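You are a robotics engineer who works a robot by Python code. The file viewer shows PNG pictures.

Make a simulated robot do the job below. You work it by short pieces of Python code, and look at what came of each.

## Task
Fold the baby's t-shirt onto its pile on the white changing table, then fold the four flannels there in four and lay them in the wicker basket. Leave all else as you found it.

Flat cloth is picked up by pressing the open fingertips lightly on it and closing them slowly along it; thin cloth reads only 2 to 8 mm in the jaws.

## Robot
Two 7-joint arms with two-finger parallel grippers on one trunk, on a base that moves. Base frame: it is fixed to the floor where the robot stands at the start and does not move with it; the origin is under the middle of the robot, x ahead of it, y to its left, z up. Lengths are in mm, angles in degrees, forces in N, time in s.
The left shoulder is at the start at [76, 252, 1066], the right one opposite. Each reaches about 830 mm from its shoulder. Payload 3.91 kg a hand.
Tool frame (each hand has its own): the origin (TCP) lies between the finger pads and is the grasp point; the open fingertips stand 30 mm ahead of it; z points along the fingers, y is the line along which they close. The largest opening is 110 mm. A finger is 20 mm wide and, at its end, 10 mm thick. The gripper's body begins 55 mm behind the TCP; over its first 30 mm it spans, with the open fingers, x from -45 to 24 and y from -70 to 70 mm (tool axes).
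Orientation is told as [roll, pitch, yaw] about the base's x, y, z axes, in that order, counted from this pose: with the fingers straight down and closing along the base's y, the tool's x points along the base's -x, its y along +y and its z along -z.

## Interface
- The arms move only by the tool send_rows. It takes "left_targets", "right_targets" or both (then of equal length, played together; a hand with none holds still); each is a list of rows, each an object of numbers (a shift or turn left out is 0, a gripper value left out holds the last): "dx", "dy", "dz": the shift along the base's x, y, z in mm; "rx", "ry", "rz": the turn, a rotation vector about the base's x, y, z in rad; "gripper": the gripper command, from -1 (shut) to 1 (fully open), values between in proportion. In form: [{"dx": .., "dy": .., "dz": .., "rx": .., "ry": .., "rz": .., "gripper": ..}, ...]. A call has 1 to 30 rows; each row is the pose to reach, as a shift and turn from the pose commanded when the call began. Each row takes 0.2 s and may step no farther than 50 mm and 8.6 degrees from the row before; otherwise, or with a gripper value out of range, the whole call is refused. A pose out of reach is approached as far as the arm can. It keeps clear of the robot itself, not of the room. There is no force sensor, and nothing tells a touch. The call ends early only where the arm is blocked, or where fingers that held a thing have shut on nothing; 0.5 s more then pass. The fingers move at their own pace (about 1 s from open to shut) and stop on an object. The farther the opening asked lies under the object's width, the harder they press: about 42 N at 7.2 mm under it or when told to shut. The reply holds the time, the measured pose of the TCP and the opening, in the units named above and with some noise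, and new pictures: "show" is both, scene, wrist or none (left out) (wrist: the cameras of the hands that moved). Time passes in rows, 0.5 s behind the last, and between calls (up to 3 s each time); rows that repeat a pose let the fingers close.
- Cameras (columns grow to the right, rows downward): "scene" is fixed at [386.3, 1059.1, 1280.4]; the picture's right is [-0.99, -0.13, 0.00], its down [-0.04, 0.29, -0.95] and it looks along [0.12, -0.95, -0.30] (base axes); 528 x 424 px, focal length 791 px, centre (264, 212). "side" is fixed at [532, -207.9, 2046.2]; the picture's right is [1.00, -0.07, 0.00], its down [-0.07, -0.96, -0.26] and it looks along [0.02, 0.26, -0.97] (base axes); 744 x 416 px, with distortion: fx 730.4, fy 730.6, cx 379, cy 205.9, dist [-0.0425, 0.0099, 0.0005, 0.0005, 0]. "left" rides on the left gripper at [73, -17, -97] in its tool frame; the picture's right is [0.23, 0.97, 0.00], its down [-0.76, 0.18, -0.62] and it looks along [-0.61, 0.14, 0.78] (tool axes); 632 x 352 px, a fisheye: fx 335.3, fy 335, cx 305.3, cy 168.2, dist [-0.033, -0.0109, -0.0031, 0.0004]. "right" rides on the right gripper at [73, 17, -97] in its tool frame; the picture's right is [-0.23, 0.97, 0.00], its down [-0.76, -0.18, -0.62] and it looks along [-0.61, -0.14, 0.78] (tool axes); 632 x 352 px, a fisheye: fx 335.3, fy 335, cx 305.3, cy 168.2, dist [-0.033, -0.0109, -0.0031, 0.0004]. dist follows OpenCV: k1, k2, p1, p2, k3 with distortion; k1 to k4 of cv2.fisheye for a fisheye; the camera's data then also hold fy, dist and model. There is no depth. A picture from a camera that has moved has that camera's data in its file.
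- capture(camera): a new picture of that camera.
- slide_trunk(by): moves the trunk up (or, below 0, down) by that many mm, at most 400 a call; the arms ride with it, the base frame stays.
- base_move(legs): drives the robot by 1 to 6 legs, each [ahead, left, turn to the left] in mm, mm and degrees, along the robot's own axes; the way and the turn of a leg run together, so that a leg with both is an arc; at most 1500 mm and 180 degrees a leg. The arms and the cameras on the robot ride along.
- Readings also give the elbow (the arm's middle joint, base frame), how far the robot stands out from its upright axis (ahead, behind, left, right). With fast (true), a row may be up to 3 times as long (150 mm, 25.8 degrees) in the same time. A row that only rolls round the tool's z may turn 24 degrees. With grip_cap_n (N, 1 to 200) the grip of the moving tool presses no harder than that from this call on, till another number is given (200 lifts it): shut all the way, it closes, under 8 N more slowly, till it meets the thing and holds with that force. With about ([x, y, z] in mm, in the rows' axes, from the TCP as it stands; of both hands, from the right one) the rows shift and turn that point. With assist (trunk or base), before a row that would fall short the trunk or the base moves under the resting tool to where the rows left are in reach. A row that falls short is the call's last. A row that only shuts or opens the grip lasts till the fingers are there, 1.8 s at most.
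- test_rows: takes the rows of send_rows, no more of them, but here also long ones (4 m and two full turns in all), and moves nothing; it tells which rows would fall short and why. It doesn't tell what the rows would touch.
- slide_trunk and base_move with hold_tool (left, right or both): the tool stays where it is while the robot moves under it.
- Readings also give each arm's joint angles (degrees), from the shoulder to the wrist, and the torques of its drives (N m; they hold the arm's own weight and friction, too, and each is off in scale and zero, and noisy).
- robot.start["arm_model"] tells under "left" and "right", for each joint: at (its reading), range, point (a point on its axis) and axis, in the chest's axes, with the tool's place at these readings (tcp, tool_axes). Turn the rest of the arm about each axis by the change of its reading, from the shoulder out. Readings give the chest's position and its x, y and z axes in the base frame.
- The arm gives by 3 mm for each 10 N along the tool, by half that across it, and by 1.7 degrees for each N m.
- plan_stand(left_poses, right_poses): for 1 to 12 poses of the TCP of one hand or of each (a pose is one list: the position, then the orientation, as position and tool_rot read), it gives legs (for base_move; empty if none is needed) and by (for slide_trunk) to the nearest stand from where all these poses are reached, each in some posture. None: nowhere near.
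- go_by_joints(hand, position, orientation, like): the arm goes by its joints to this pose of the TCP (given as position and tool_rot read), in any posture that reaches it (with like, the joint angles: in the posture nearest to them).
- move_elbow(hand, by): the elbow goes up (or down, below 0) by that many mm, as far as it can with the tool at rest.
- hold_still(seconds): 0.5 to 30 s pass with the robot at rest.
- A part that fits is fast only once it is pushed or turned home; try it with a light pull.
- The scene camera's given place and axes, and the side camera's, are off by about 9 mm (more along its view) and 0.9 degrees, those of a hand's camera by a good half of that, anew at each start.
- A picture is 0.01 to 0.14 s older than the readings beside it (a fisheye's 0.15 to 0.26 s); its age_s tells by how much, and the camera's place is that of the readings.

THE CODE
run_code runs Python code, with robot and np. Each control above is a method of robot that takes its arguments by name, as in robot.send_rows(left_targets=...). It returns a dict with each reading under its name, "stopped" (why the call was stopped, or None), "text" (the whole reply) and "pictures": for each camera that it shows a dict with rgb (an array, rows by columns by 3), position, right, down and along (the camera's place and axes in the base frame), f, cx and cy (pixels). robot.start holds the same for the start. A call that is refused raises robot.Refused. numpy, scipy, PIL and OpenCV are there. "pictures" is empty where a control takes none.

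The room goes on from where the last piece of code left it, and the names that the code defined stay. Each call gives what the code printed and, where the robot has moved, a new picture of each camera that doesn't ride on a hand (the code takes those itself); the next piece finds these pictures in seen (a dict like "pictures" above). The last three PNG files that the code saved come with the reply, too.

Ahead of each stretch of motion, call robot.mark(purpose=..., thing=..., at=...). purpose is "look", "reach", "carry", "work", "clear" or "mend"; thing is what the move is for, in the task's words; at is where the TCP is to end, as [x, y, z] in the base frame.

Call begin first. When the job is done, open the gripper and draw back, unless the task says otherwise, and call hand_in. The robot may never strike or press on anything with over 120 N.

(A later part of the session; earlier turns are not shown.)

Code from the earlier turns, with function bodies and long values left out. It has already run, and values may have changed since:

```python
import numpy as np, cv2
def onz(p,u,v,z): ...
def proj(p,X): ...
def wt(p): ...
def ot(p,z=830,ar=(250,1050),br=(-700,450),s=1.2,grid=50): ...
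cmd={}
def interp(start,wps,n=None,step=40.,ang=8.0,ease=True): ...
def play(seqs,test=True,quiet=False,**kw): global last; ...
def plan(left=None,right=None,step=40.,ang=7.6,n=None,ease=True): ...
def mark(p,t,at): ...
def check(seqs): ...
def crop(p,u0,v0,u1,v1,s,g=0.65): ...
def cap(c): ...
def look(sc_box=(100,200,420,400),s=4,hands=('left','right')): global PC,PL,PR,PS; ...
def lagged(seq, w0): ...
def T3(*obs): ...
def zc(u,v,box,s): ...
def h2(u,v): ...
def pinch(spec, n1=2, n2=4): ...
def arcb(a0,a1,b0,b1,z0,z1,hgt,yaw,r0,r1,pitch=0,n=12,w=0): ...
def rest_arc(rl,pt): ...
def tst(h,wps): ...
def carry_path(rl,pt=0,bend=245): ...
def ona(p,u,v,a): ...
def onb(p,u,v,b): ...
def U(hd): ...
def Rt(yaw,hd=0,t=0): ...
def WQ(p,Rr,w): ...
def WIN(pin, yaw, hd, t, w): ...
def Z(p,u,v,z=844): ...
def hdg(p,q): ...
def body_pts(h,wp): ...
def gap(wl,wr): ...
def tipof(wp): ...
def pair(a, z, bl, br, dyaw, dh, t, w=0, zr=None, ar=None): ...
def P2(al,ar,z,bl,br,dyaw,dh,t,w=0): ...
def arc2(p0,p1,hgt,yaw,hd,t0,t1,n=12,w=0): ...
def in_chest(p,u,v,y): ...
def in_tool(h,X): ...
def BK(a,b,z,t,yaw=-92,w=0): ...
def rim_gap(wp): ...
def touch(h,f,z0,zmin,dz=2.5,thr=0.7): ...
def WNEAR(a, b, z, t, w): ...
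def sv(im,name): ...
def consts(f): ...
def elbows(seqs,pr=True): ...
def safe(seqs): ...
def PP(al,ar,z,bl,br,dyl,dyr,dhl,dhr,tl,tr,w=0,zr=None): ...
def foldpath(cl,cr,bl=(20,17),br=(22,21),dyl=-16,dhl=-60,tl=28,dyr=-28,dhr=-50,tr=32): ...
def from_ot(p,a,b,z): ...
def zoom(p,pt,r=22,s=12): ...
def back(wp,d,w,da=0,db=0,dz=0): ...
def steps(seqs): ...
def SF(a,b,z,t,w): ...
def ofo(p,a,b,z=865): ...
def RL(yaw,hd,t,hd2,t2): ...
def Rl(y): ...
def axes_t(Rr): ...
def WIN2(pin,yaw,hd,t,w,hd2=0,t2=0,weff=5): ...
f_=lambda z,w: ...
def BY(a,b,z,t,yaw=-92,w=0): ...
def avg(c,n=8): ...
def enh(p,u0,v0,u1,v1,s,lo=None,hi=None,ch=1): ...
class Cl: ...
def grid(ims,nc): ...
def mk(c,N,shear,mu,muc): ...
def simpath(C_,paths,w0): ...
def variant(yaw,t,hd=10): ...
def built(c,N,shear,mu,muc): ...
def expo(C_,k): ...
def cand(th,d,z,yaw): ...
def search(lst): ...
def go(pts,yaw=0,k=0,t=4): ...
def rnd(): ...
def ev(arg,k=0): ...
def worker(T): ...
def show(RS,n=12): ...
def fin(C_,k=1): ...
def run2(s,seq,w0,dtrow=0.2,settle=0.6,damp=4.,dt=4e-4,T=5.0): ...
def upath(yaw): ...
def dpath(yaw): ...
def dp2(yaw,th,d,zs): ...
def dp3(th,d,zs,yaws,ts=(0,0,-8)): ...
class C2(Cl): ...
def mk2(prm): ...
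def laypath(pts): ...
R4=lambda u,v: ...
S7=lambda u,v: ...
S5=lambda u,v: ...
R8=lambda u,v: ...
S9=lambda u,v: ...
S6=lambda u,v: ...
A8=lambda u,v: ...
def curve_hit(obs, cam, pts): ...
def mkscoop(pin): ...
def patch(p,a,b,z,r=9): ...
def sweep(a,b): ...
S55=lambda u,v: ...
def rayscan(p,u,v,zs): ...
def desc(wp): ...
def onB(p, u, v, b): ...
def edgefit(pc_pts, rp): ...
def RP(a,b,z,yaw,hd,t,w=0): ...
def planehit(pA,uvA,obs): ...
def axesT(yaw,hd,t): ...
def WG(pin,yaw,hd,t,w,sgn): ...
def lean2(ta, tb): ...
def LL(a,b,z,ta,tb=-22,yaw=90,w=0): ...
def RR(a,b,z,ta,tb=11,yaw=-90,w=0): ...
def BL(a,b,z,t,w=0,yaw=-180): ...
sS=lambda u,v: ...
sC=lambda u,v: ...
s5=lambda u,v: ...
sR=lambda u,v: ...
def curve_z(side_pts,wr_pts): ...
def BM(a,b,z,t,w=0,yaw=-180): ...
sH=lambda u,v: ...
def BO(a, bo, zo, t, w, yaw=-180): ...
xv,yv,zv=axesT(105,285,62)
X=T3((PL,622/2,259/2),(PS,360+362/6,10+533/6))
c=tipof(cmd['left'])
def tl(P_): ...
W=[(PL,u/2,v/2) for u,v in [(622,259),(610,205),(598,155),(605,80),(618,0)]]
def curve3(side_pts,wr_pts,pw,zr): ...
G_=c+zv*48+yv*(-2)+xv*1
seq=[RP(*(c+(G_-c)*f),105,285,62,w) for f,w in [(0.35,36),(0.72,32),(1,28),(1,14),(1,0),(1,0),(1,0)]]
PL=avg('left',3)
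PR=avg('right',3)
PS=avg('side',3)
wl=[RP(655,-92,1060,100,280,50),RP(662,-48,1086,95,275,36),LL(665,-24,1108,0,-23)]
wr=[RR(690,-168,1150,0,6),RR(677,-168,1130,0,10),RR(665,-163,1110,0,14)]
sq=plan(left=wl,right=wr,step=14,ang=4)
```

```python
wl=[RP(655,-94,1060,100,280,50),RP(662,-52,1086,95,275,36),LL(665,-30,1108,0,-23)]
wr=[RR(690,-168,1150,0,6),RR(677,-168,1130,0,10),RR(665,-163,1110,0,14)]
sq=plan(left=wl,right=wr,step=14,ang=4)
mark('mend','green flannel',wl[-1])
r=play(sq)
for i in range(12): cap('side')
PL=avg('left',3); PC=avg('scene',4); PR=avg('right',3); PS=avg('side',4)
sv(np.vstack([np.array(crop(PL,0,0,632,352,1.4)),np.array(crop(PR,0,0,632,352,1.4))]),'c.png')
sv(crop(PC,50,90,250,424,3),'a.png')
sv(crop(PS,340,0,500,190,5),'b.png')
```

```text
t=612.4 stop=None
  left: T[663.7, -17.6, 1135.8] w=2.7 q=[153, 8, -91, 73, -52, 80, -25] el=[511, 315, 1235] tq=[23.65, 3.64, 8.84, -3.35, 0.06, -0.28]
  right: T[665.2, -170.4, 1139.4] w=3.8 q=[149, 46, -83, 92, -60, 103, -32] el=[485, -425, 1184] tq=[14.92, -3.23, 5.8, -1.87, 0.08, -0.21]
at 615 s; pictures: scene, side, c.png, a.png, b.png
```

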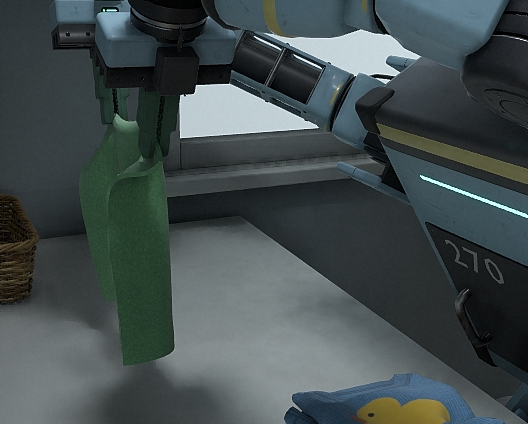

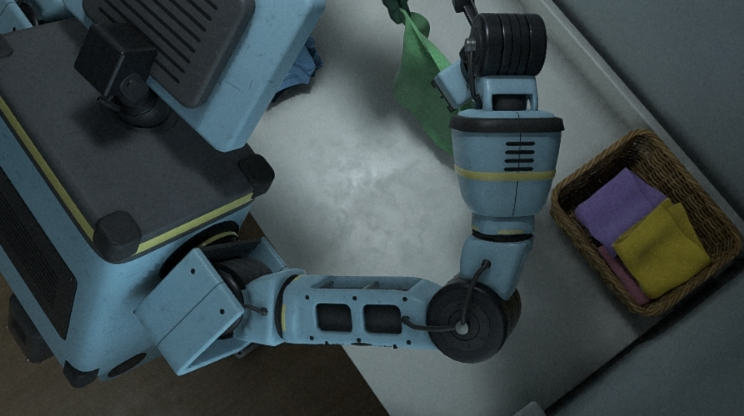

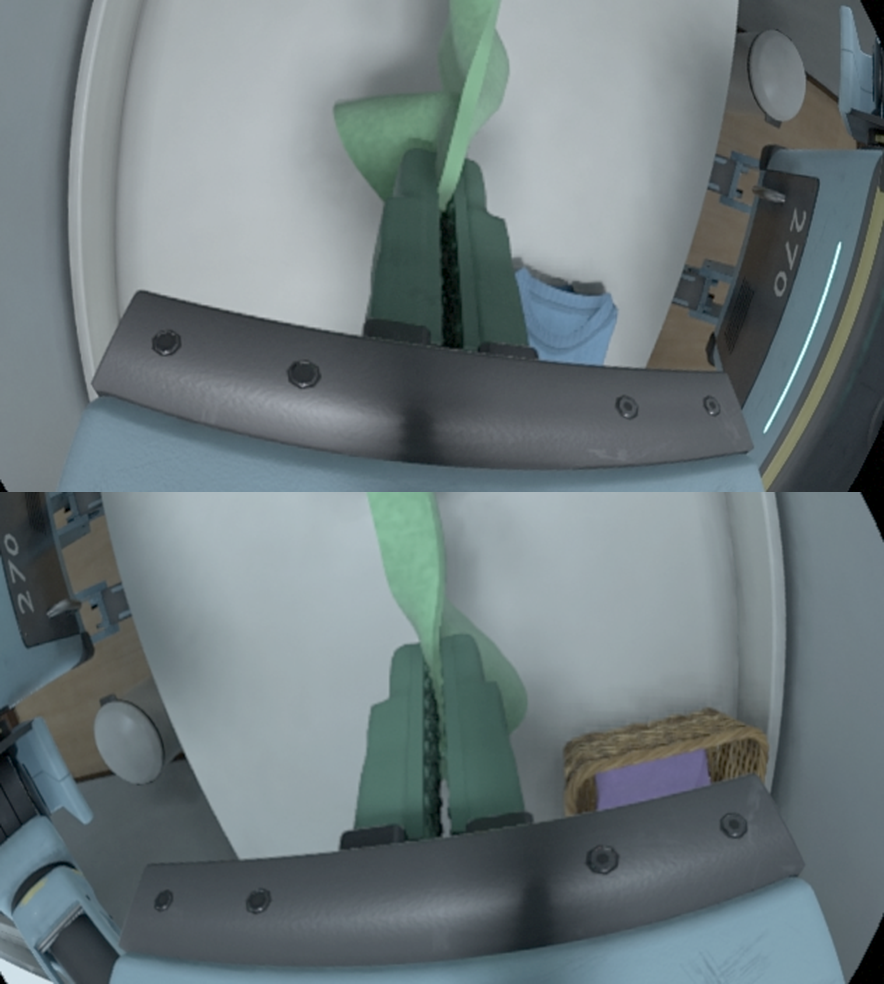

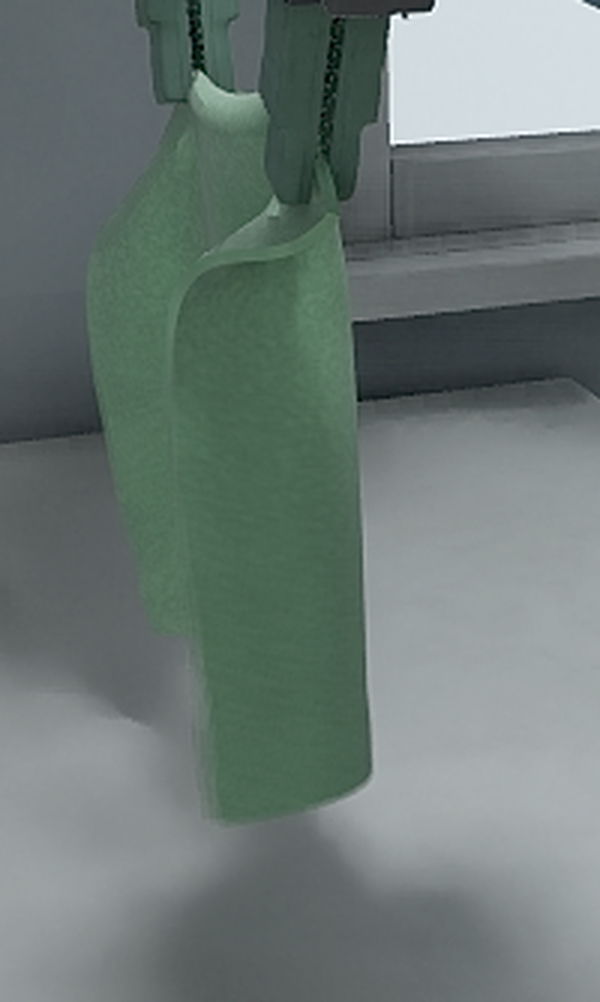

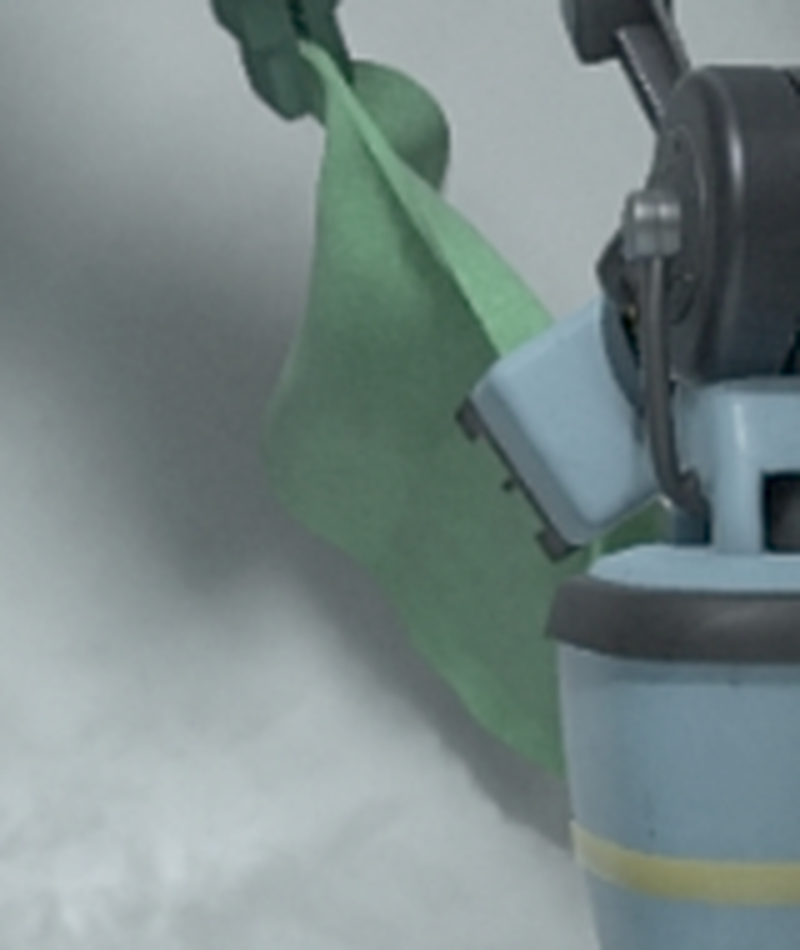

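```python
for tl_,tr_,pl,pr_,yl,yr in [(8,10,0,0,90,-90),(8,10,8,-8,90,-90),(8,10,-8,8,90,-90),(6,8,0,0,104,-76),(6,8,0,0,76,-104),(6,8,-7,7,102,-78),(6,8,7,-7,78,-102),(3,6,-9,9,104,-76),(10,14,0,0,90,-90),(10,10,-6,6,100,-80)]:
    a_=LL(700,8,1108,pl,-tl_,yl); b_=RR(700,-134,1110,pr_,tr_,yr)
    print((tl_,tr_,pl,pr_,yl,yr),round(gap(a_,b_)))
```

```text
(8, 10, 0, 0, 90, -90) -9
(8, 10, 8, -8, 90, -90) 6
(8, 10, -8, 8, 90, -90) 6
(6, 8, 0, 0, 104, -76) 1
(6, 8, 0, 0, 76, -104) 0
(6, 8, -7, 7, 102, -78) 23
(6, 8, 7, -7, 78, -102) 22
(3, 6, -9, 9, 104, -76) 27
(10, 14, 0, 0, 90, -90) 6
(10, 10, -6, 6, 100, -80) 22
at 615 s; pictures: none, as the robot has not moved
```

```python
def L2(a,b,z,ta): return LL(a,b,z,ta-7,-12,103)
def R2(a,b,z,ta): return RR(a,b,z,ta+7,11,-84)
wl=[L2(730,2,1104,0)]; wr=[R2(730,-138,1106,0)]
print(gap(wl[0],wr[0]))
path=[(712,1072,3),(662,1026,6),(604,978,6),(566,952,4),(620,950,-3),(672,918,-12),(698,886,-18),(710,862,-21)]
sq2=plan(left=wl+[L2(a,2,z,ta) for a,z,ta in path],right=wr+[R2(a,-138,z,ta) for a,z,ta in path],step=40)
print(safe(sq2),min(round(gap(a_,b_)) for a_,b_ in zip(sq2['left'],sq2['right']))); check(sq2)
```

```text
29.715628226744712
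None 17
left 14 err 0.0 q [124, -12, -103, 29, -51, 101, -39] elbow b 205.0 345.0 z 1070.0 end [ 549.  205. 1070.]
right 14 err 0.0 q [125, 39, -94, 85, -69, 89, -48] elbow b -477.0 -384.0 z 1079.0 end [ 537. -390. 1079.]
every row is in reach
at 615 s; pictures: scene, side
```

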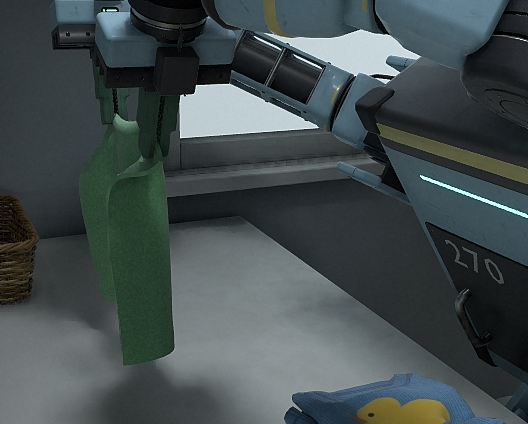

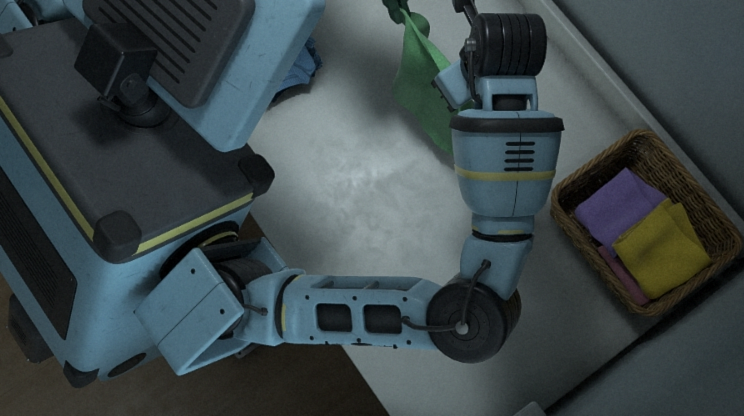

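```python
wl=[LL(695,-14,1106,-6,-20,101),L2(730,2,1104,0)]; wr=[RR(695,-152,1108,6,13,-85),R2(730,-138,1106,0)]
sq=plan(left=wl,right=wr,step=12,ang=4)
print([round(gap(a_,b_)) for a_,b_ in zip(sq['left'],sq['right'])])
mark('mend','green flannel',wl[-1])
r=play(sq)
for i in range(14): cap('side')
PL=avg('left',3); PC=avg('scene',4); PR=avg('right',3); PS=avg('side',4)
sv(np.vstack([np.array(crop(PL,0,0,632,352,1.4)),np.array(crop(PR,0,0,632,352,1.4))]),'c.png')
sv(crop(PC,0,90,200,424,3),'a.png')
sv(crop(PS,360,0,520,190,5),'b.png')
```

```text
[28, 29, 34, 35, 32, 30, 30]
 t=617.1 stop=None
  left: T[730.9, 8.0, 1133.1] w=2.7 q=[150, -9, -97, 33, -51, 104, -33] el=[516, 218, 1215] tq=[26.52, 5.48, 4.46, -2.75, 0.01, -0.03]
  right: T[726.0, -143.7, 1135.5] w=3.8 q=[148, 38, -86, 83, -69, 100, -43] el=[511, -386, 1193] tq=[15.91, -1.05, 6.46, -1.53, -0.24, -0.24]
at 619 s; pictures: scene, side, c.png, a.png, b.png
```

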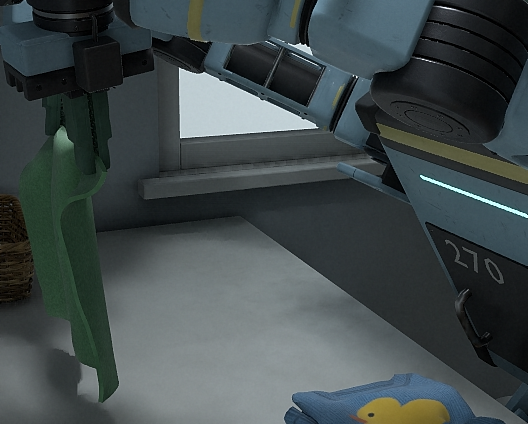

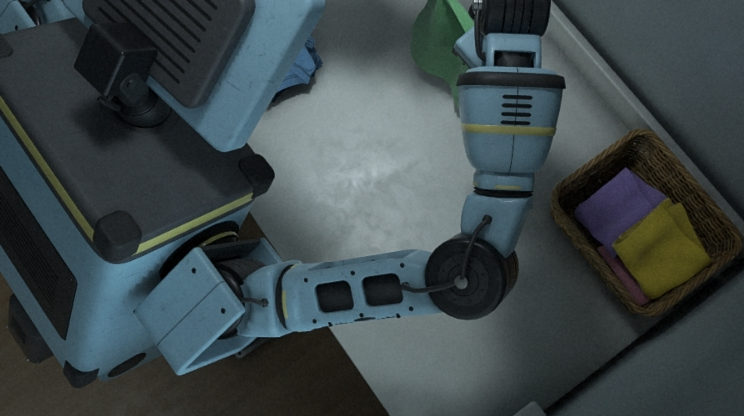

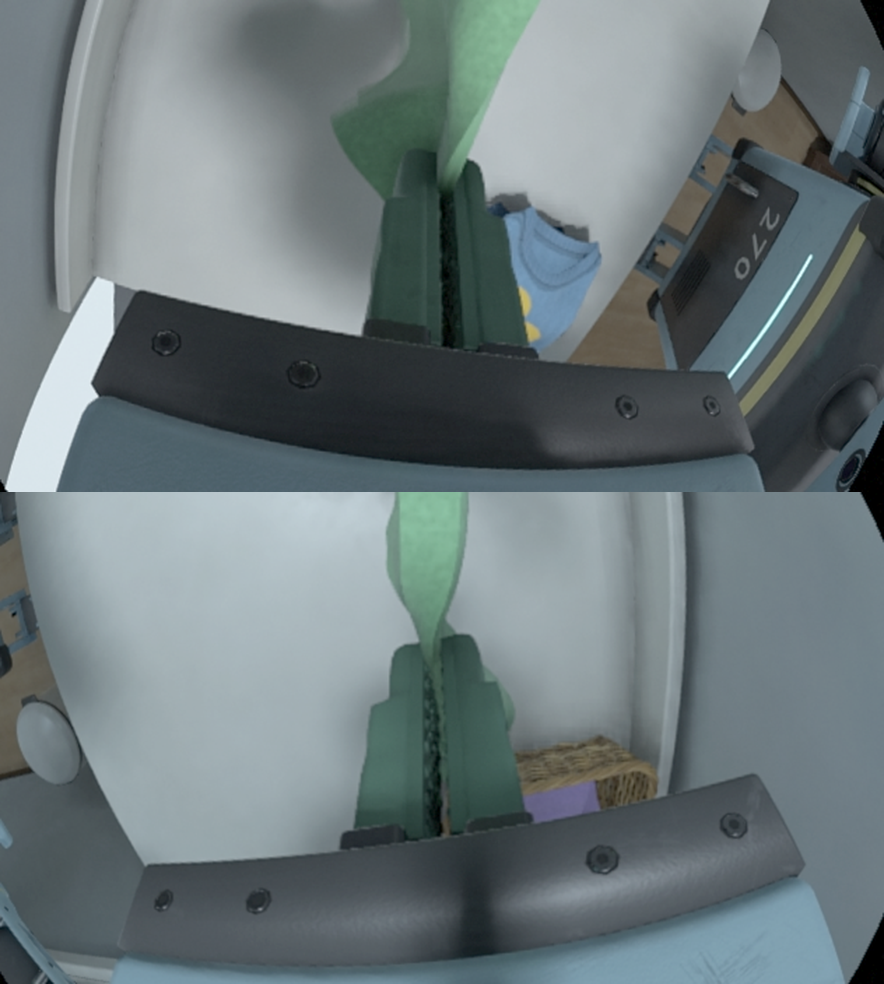

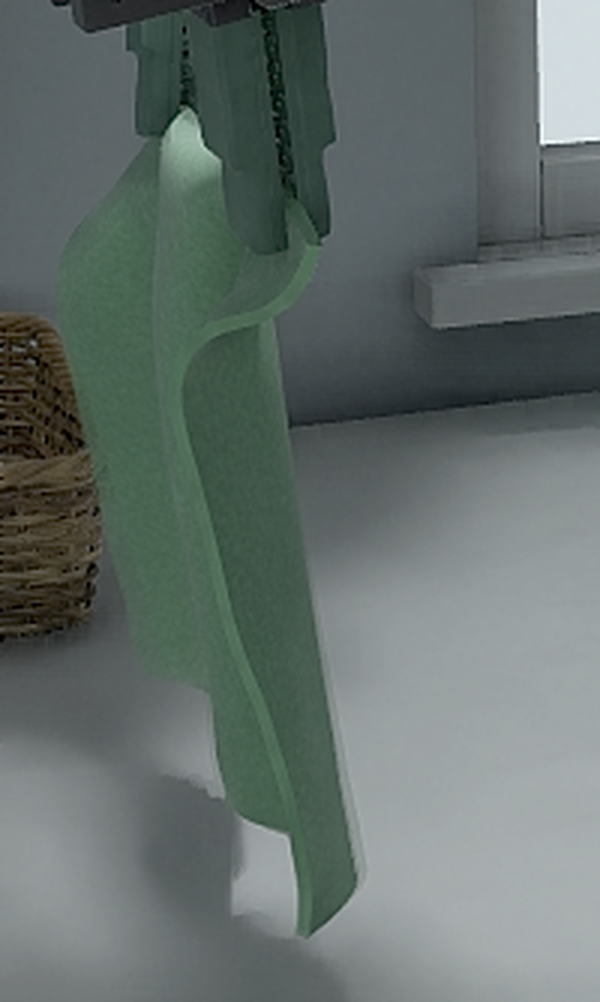

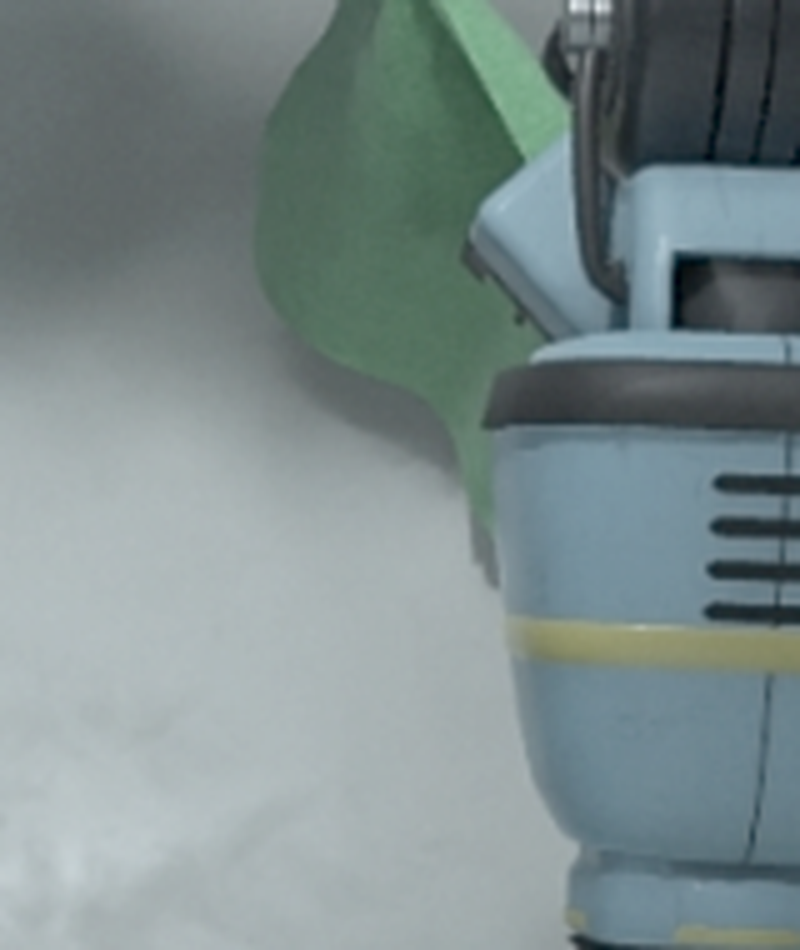

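```python
path=[(728,1078,1),(700,1050,4),(646,1004,6),(592,962,6),(560,940,5)]
wl=[L2(a,2,z-2,ta) for a,z,ta in path]; wr=[R2(a,-139,z,ta) for a,z,ta in path]
sq=plan(left=wl,right=wr,step=22)
print(len(sq['left']),safe(sq),min(round(gap(a_,b_)) for a_,b_ in zip(sq['left'],sq['right'])))
mark('mend','green flannel',wr[-1])
r=play(sq)
PC=avg('scene',6); PS=avg('side',6); PL=avg('left',3); PR=avg('right',3)
sv(ot(PS,844.6,(500,800),(-280,80),2.7,20),'a.png')
sv(crop(PC,20,230,300,424,3.6),'b.png')
sv(np.vstack([np.array(crop(PL,0,0,632,352,1.4)),np.array(crop(PR,0,0,632,352,1.4))]),'c.png')
```

```text
12 None 30
 t=622.3 stop=None
  left: T[559.4, 8.5, 967.1] w=2.7 q=[152, 12, -105, 108, -61, 62, 7] el=[513, 344, 1223] tq=[20.53, 2.58, 9.09, -3.49, 0.03, -0.06]
  right: T[553.6, -144.3, 968.8] w=3.8 q=[140, 60, -90, 140, -83, 81, -12] el=[449, -481, 1125] tq=[11.41, -2.22, 5.69, -1.31, -0.25, -0.05]
at 622 s; pictures: scene, side, a.png, b.png, c.png
```

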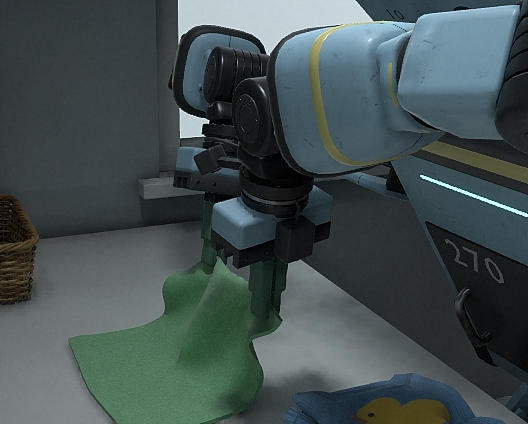

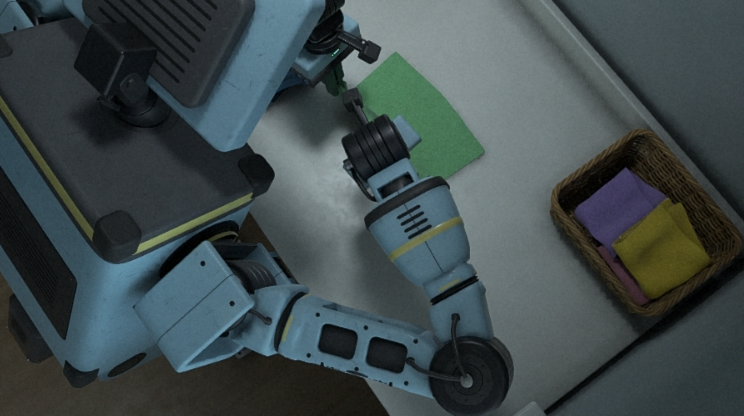

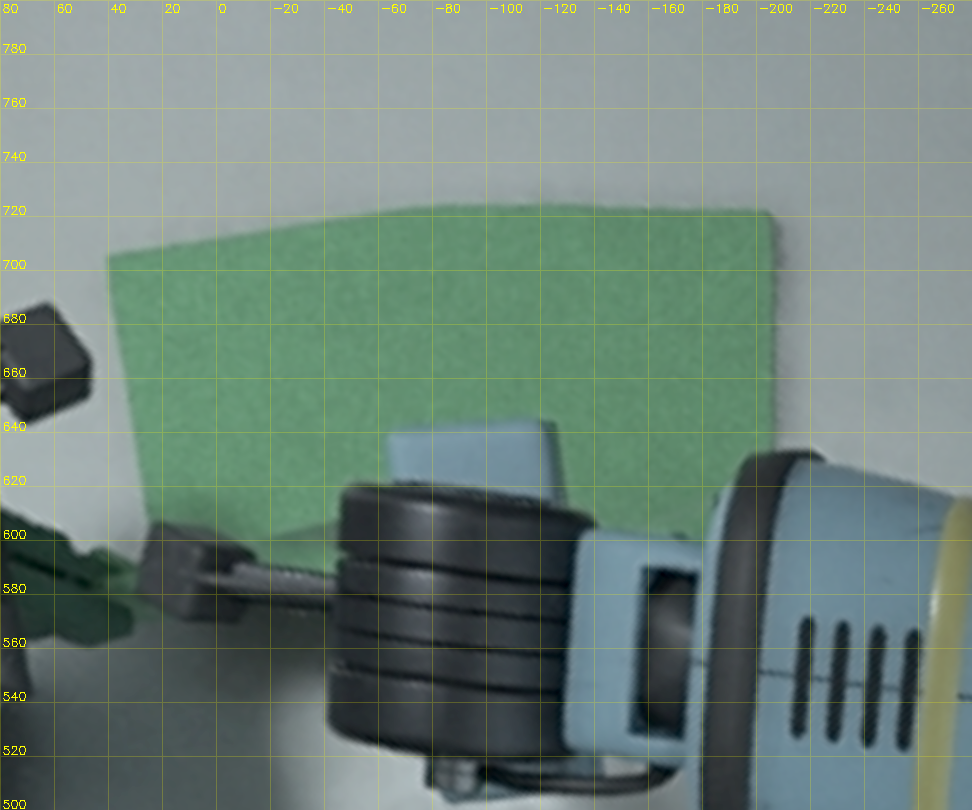

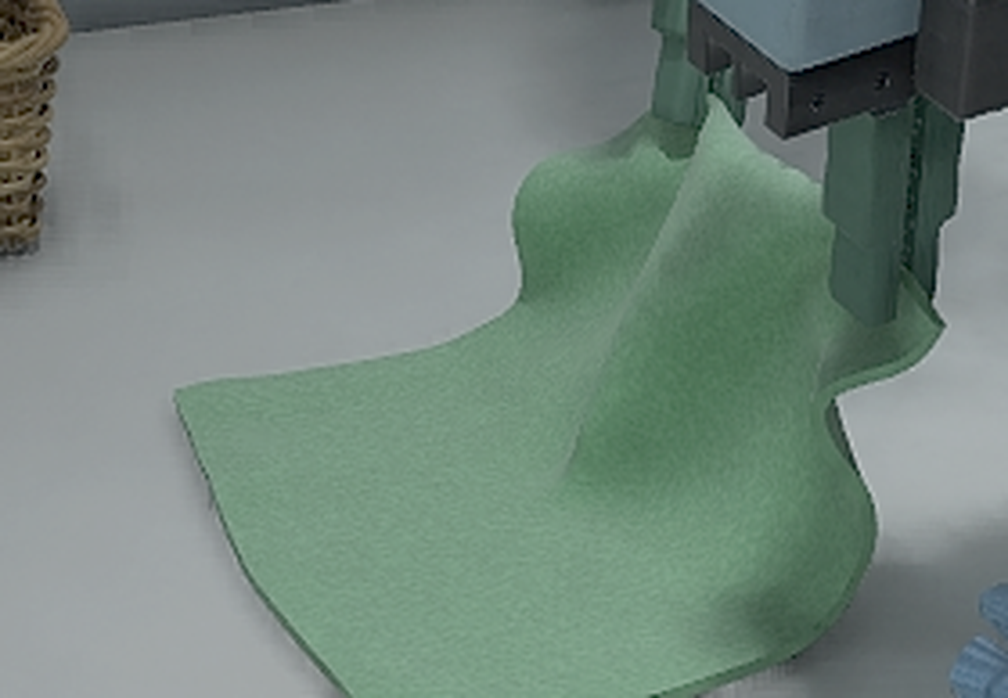

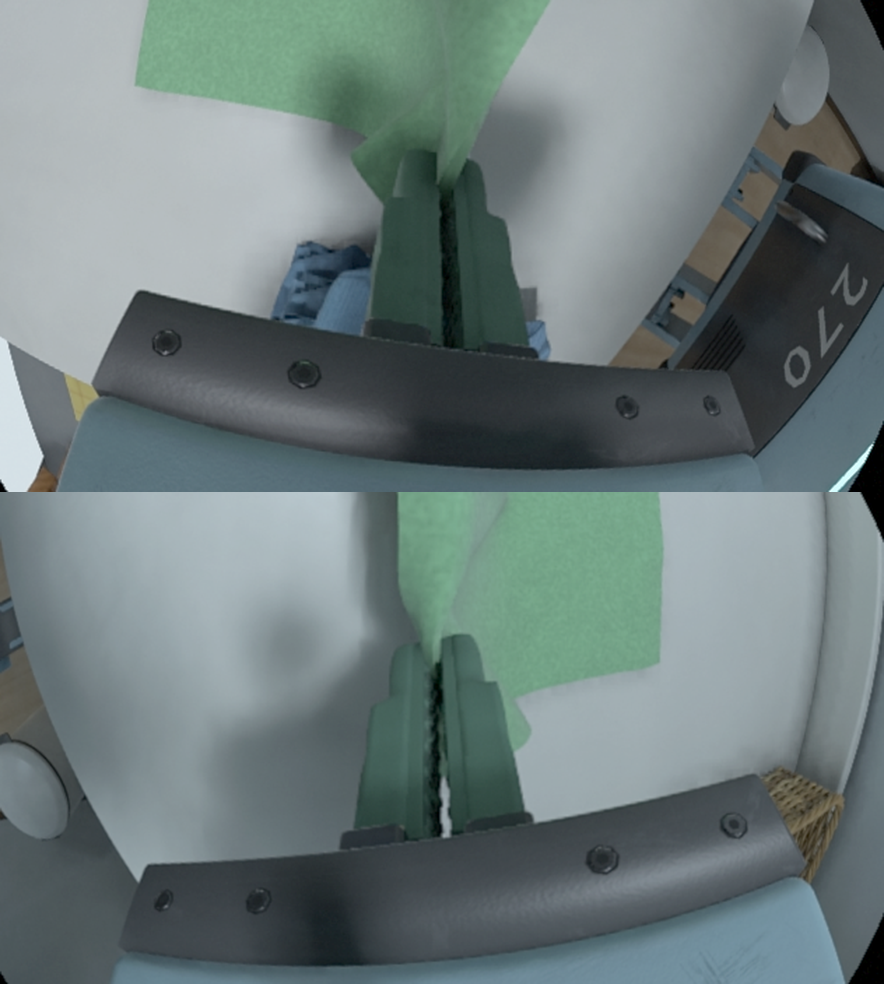

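```python
fl=[LL(600,6,942,-8,-15,102),LL(648,10,914,-18,-19,100),LL(674,12,884,-23,-22,98),LL(686,13,862,-26,-22,97)]
fr_=[RR(612,-139,948,2,9,-85),RR(664,-138,920,-9,6,-86),RR(692,-137,888,-16,5,-87),RR(704,-136,864,-20,5,-88)]
sq=plan(left=fl,right=fr_,step=20)
print(len(sq['left']),safe(sq),[round(gap(a_,b_)) for a_,b_ in zip(sq['left'],sq['right'])]); check(sq)
```

```text
10 None [29, 28, 27, 25, 24, 22, 21, 21, 20, 19]
left 10 err 0.0 q [125, 5, -101, 58, -47, 84, -38] elbow b 304.0 351.0 z 1080.0 end [ 558.  304. 1080.]
right 10 err 0.0 q [127, 34, -97, 79, -67, 96, -43] elbow b -474.0 -363.0 z 1086.0 end [ 552. -363. 1086.]
every row is in reach
at 622 s; pictures: scene, side
```

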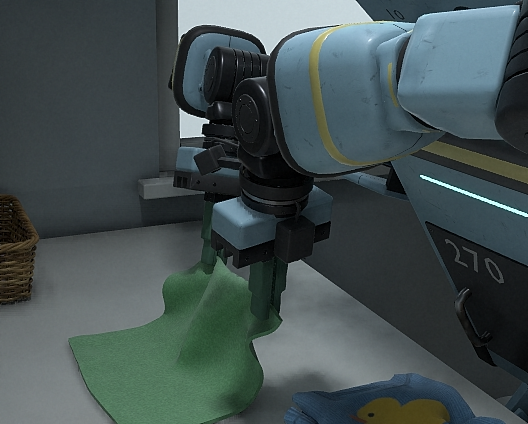

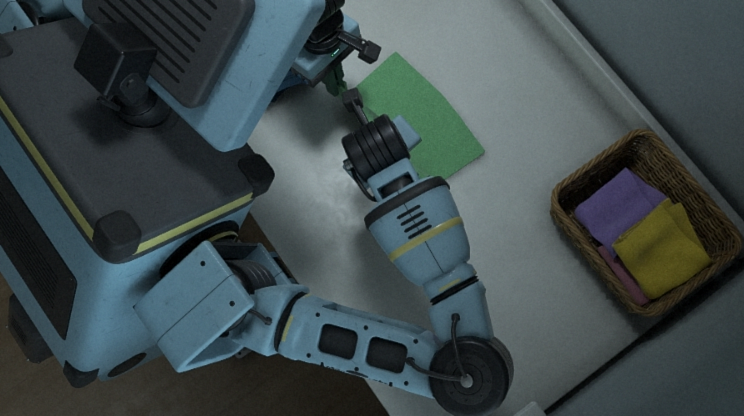

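```python
fr_=[RR(612,-139,948,2,10,-85),RR(664,-138,920,-9,8,-86),RR(692,-137,888,-16,7,-87),RR(704,-136,864,-20,7,-88)]
sq=plan(left=fl,right=fr_,step=20)
mark('mend','green flannel',fr_[-1])
r=play(sq)
PC=avg('scene',6); PS=avg('side',6); PL=avg('left',3); PR=avg('right',3)
sv(ot(PS,850,(500,800),(-280,80),2.7,20),'a.png')
sv(crop(PC,20,230,300,424,3.6),'b.png')
sv(np.vstack([np.array(crop(PL,0,0,632,352,1.4)),np.array(crop(PR,0,0,632,352,1.4))]),'c.png')
```

```text
t=624.9 stop=None
  left: T[695.7, 22.7, 886.4] w=2.7 q=[126, 6, -101, 60, -47, 83, -38] el=[558, 308, 1079] tq=[29.07, 3.81, 6.91, -1.66, -0.23, 0.69]
  right: T[714.1, -136.8, 893.0] w=3.8 q=[126, 35, -96, 80, -66, 95, -44] el=[549, -368, 1083] tq=[17.32, 3.14, 5.52, -1.72, -0.6, 1.28]
at 625 s; pictures: scene, side, a.png, b.png, c.png
```

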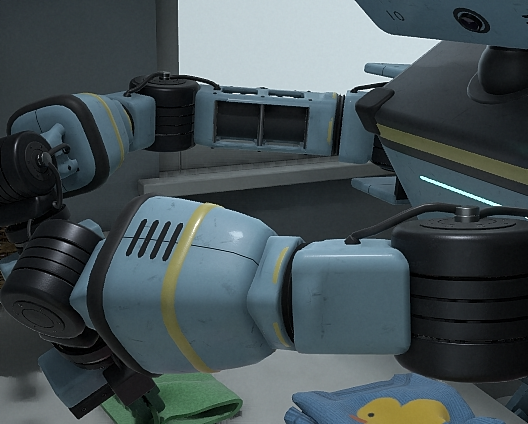

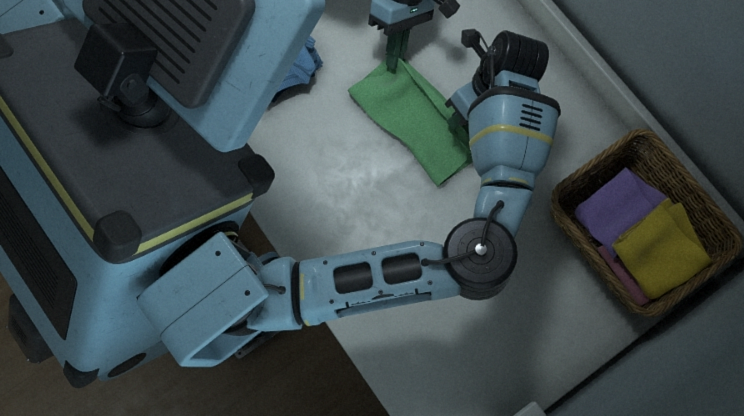

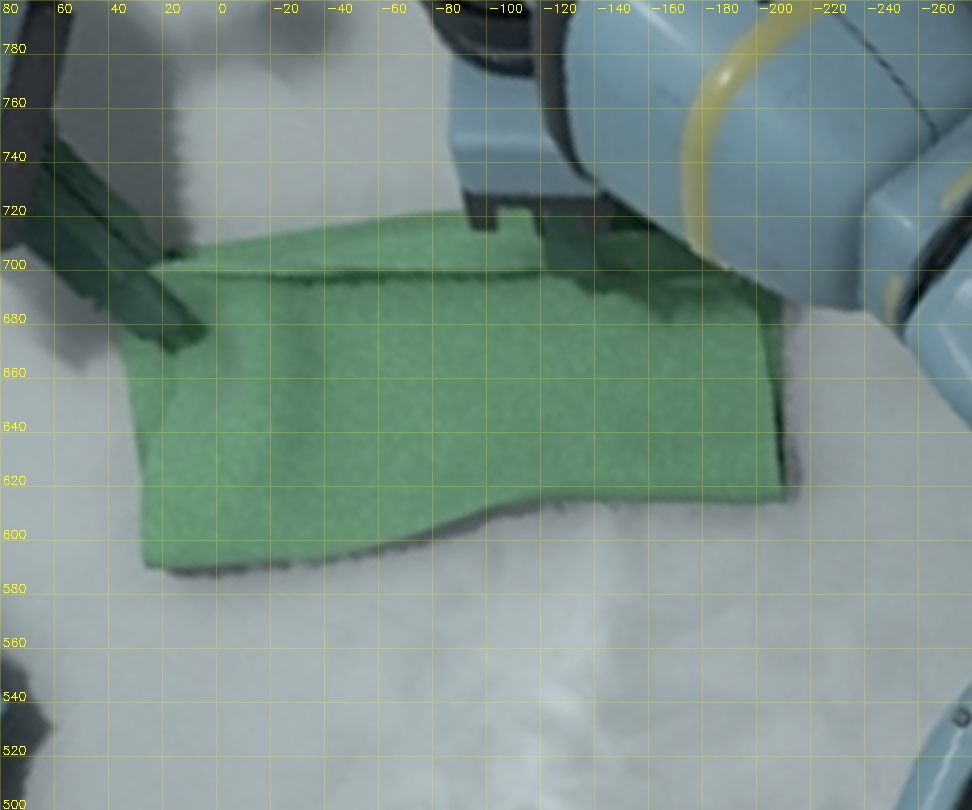

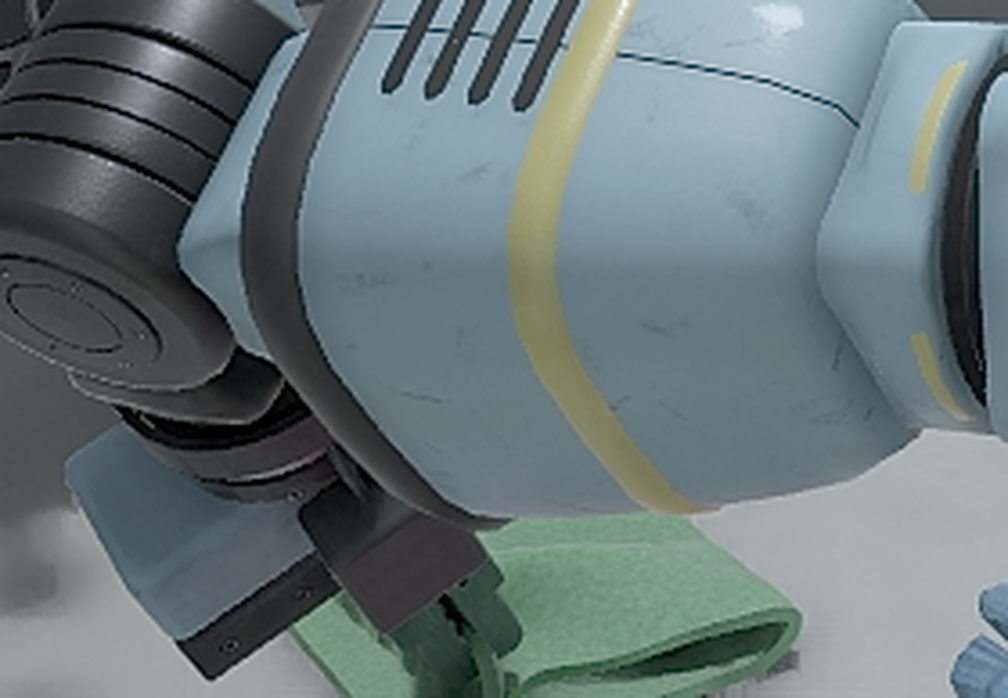

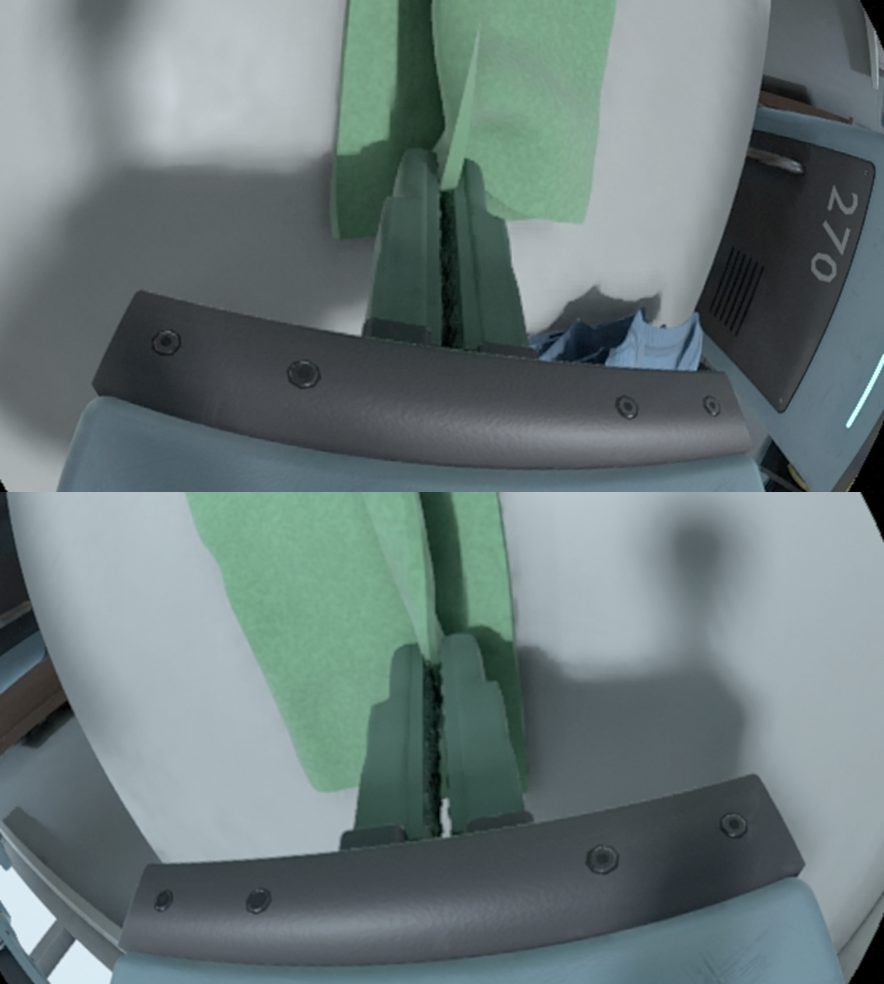

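```python
relL=[LL(689,12,863,-22,-22,97,16),LL(696,13,868,-16,-22,97,32),LL(705,17,884,-11,-22,96,44),LL(708,30,905,-7,-22,95,52)]
relR=[RR(707,-136,865,-17,7,-88,16),RR(714,-137,870,-11,8,-88,30),RR(721,-139,885,-7,9,-88,38),RR(722,-140,906,-4,9,-90,41)]
sq={'left':relL,'right':relR}; steps(sq); print(safe(sq),[round(gap(a_,b_)) for a_,b_ in zip(relL,relR)])
mark('mend','green flannel',relR[-1])
r=play(sq)
PS=avg('side',6); PL=avg('left',3); PR=avg('right',3)
sv(ot(PS,850,(540,780),(-280,80),2.7,20),'a.png')
sv(np.vstack([np.array(crop(PL,0,0,632,352,1.5)),np.array(crop(PR,0,0,632,352,1.5))]),'c.png')
```

```text
left 4 max step 25.0 ang 6.0
right 4 max step 21.2 ang 6.1
None [23, 29, 37, 52]
 t=626.3 stop=None
  left: T[709.6, 41.3, 932.3] w=52.1 q=[134, 15, -102, 78, -58, 70, -32] el=[544, 358, 1131] tq=[26.2, 0.32, 9.22, -1.95, 0.5, -0.13]
  right: T[724.9, -145.4, 935.2] w=41.4 q=[132, 41, -95, 91, -74, 87, -38] el=[527, -401, 1110] tq=[16.93, -0.28, 7.08, -0.25, 0.06, -0.14]
at 626 s; pictures: scene, side, a.png, c.png
```

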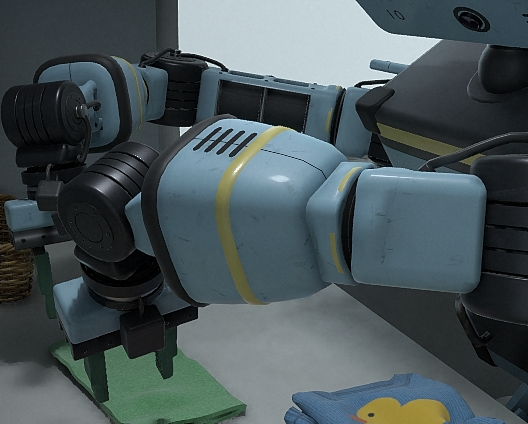

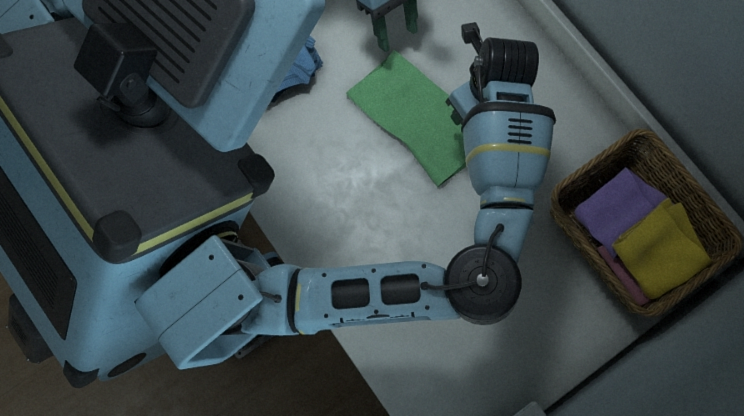

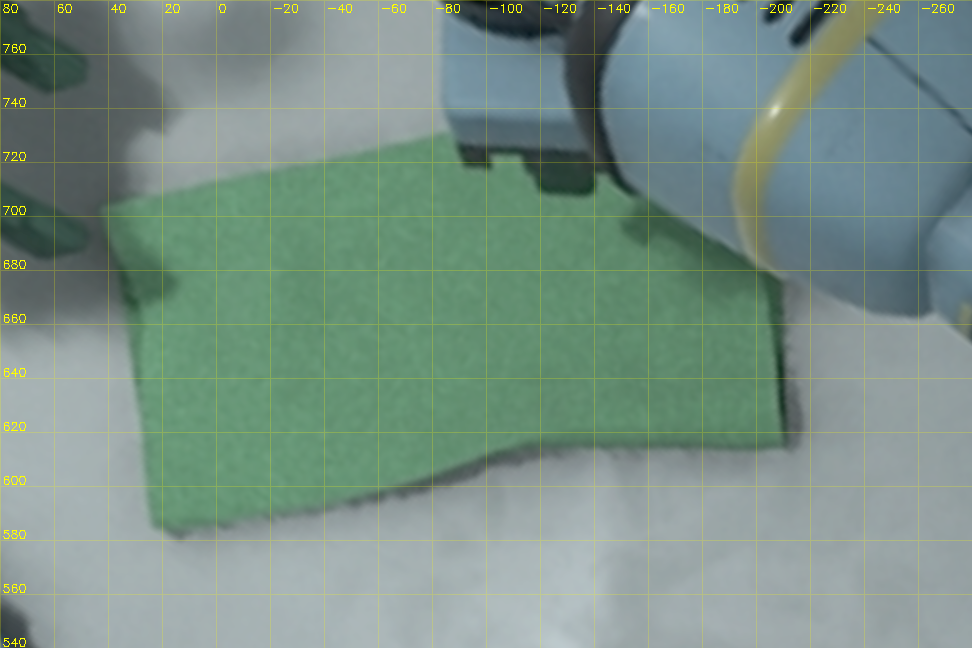

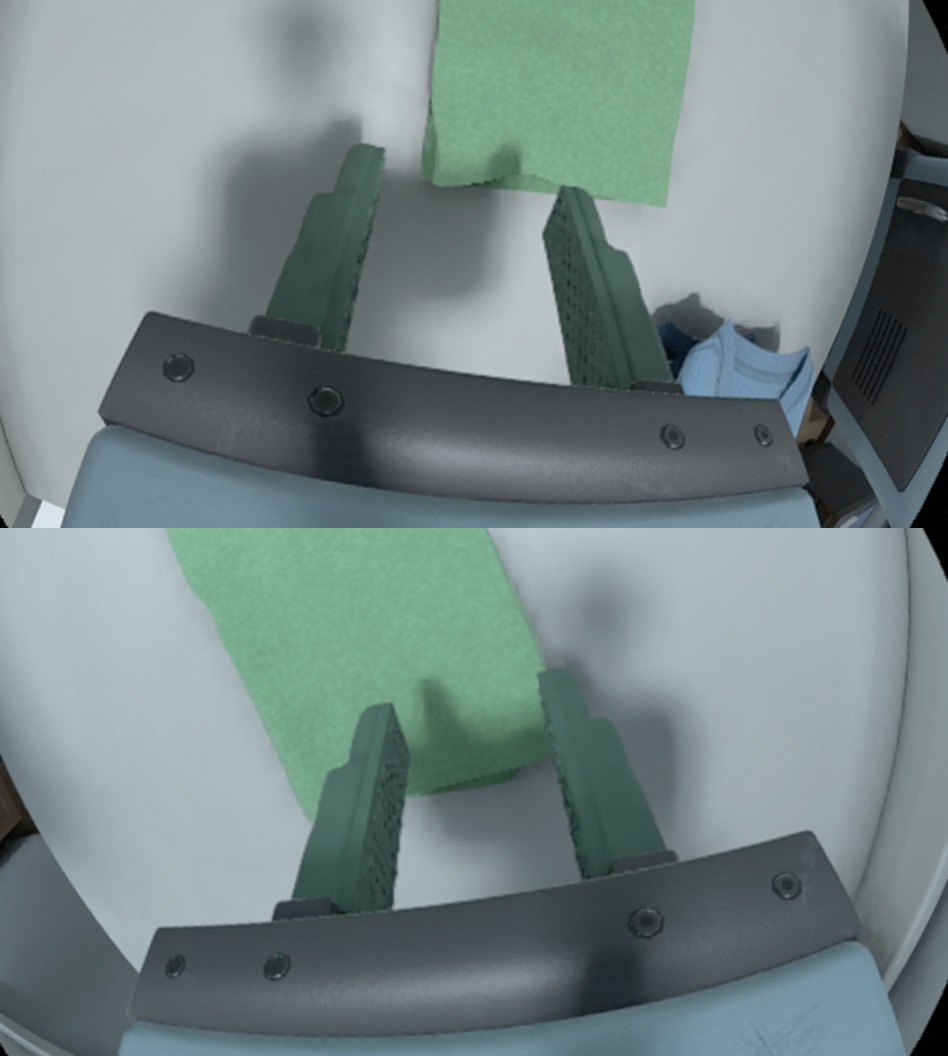

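```python
PR=avg('right',8)
sv(enh(PR,180,60,420,220,5),'a.png')
for nm,(u,v,z) in dict(low=(517,778-528,843),upEdge=(545,762-528,847),upEdge2=(420,795-528,849),fold=(310,820-528,856),far1=(545,670-528,847),far2=(510,580-528,847),far3=(488,532-528,847)).items():
    print('R',nm,np.round(wt(onz(PR,u/1.5,v/1.5,z)),0))
for nm,(u,v,z) in dict(up=(432,184,850),low=(422,179,843),fold=(665,205,856),mid=(560,190,849)).items():
    print('L',nm,np.round(wt(onz(PL,u/1.5,v/1.5,z)),0))
```

```text
R low [ 725. -201.  843.]
R upEdge [ 739. -193.  847.]
R upEdge2 [ 680. -199.  849.]
R fold [ 624. -201.  856.]
R far1 [ 745. -151.  847.]
R far2 [ 739. -112.  847.]
R far3 [734. -92. 847.]
L up [706.  36. 850.]
L low [709.  36. 843.]
L fold [595.  18. 856.]
L mid [649.  25. 849.]
at 626 s; pictures: a.png
```

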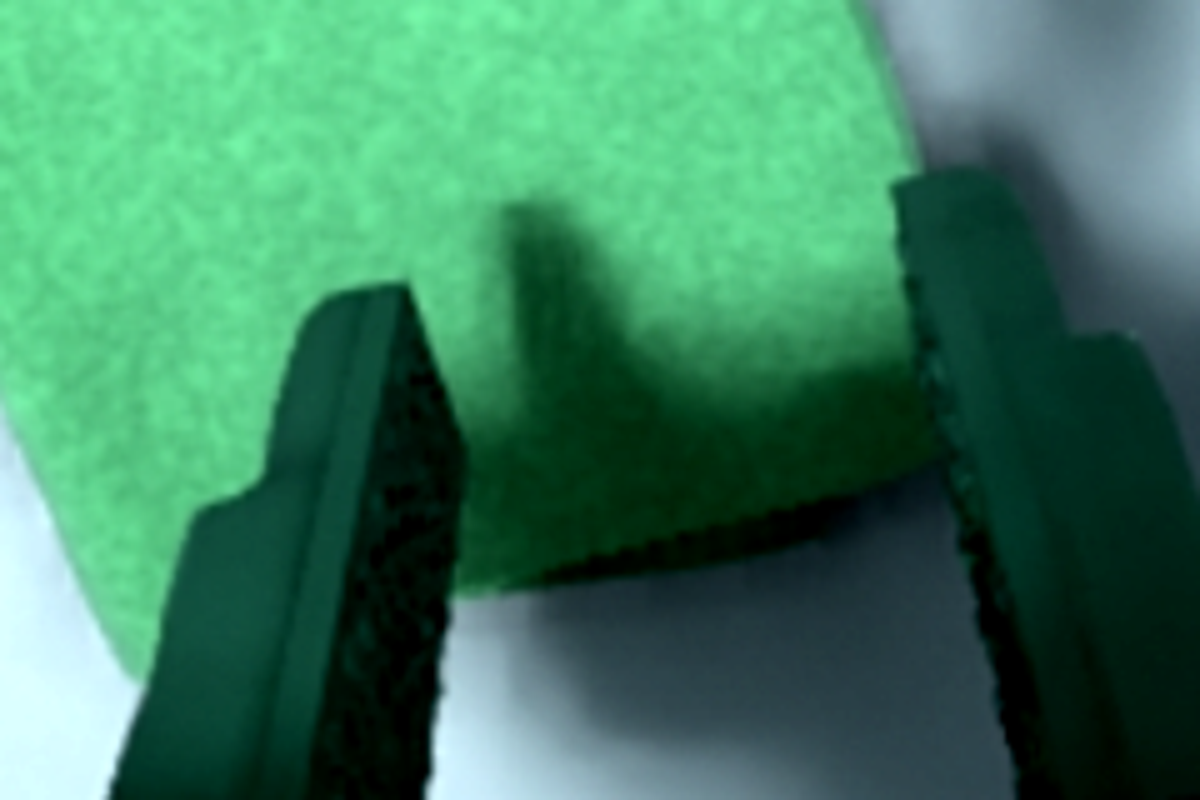

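```python
def FARF(a,b,z,pitch,w=41,yaw=-88):
    hd,t=lean2(pitch,0.01); xv,yv,zv=axesT(yaw,hd,t)   # yv points to +a
    return RP(*(np.array([a,b,z],float)-yv*w/2),yaw,hd,t,w)
sR=[FARF(742,-160,880,-10),FARF(740,-174,858,-14),FARF(739,-175,844.8,-14),FARF(739,-175,844.4,-14),FARF(732,-176,844.4,-14),FARF(725,-177,845,-14),FARF(719,-178,847.5,-14),FARF(718,-178,860,-13),FARF(716,-180,882,-10)]
sL=interp(cmd['left'],[LL(690,110,990,-3,-19,93,80),RP(630,262,1075,90,-90,14,110)],n=9)
sq={'left':sL,'right':sR}; steps(sq); print(safe(sq),[round(gap(a_,b_)) for a_,b_ in zip(sL,sR)])
mark('mend','green flannel',sR[-1])
r=play(sq)
PS=avg('side',6); PC=avg('scene',6); PR=avg('right',5)
sv(ot(PS,850,(540,780),(-280,80),2.7,20),'a.png')
sv(crop(PC,20,270,280,424,3.8),'b.png')
sv(crop(PR,0,0,632,352,2),'c.png')
```

```text
left 9 max step 36.4 ang 1.6
right 9 max step 27.7 ang 10.8
Traceback (most recent call last):
  File "code325", line 6, in <module>
    sq={'left':sL,'right':sR}; steps(sq); print(safe(sq),[round(gap(a_,b_)) for a_,b_ in zip(sL,sR)])
                               ~~~~~^^^^
  File "code107", line 7, in steps
    assert max(d)<50 and max(an)<8.6
           ^^^^^^^^^^^^^^^^^^^^^^^^^
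AssertionError
at 626 s; pictures: none, as the robot has not moved
```

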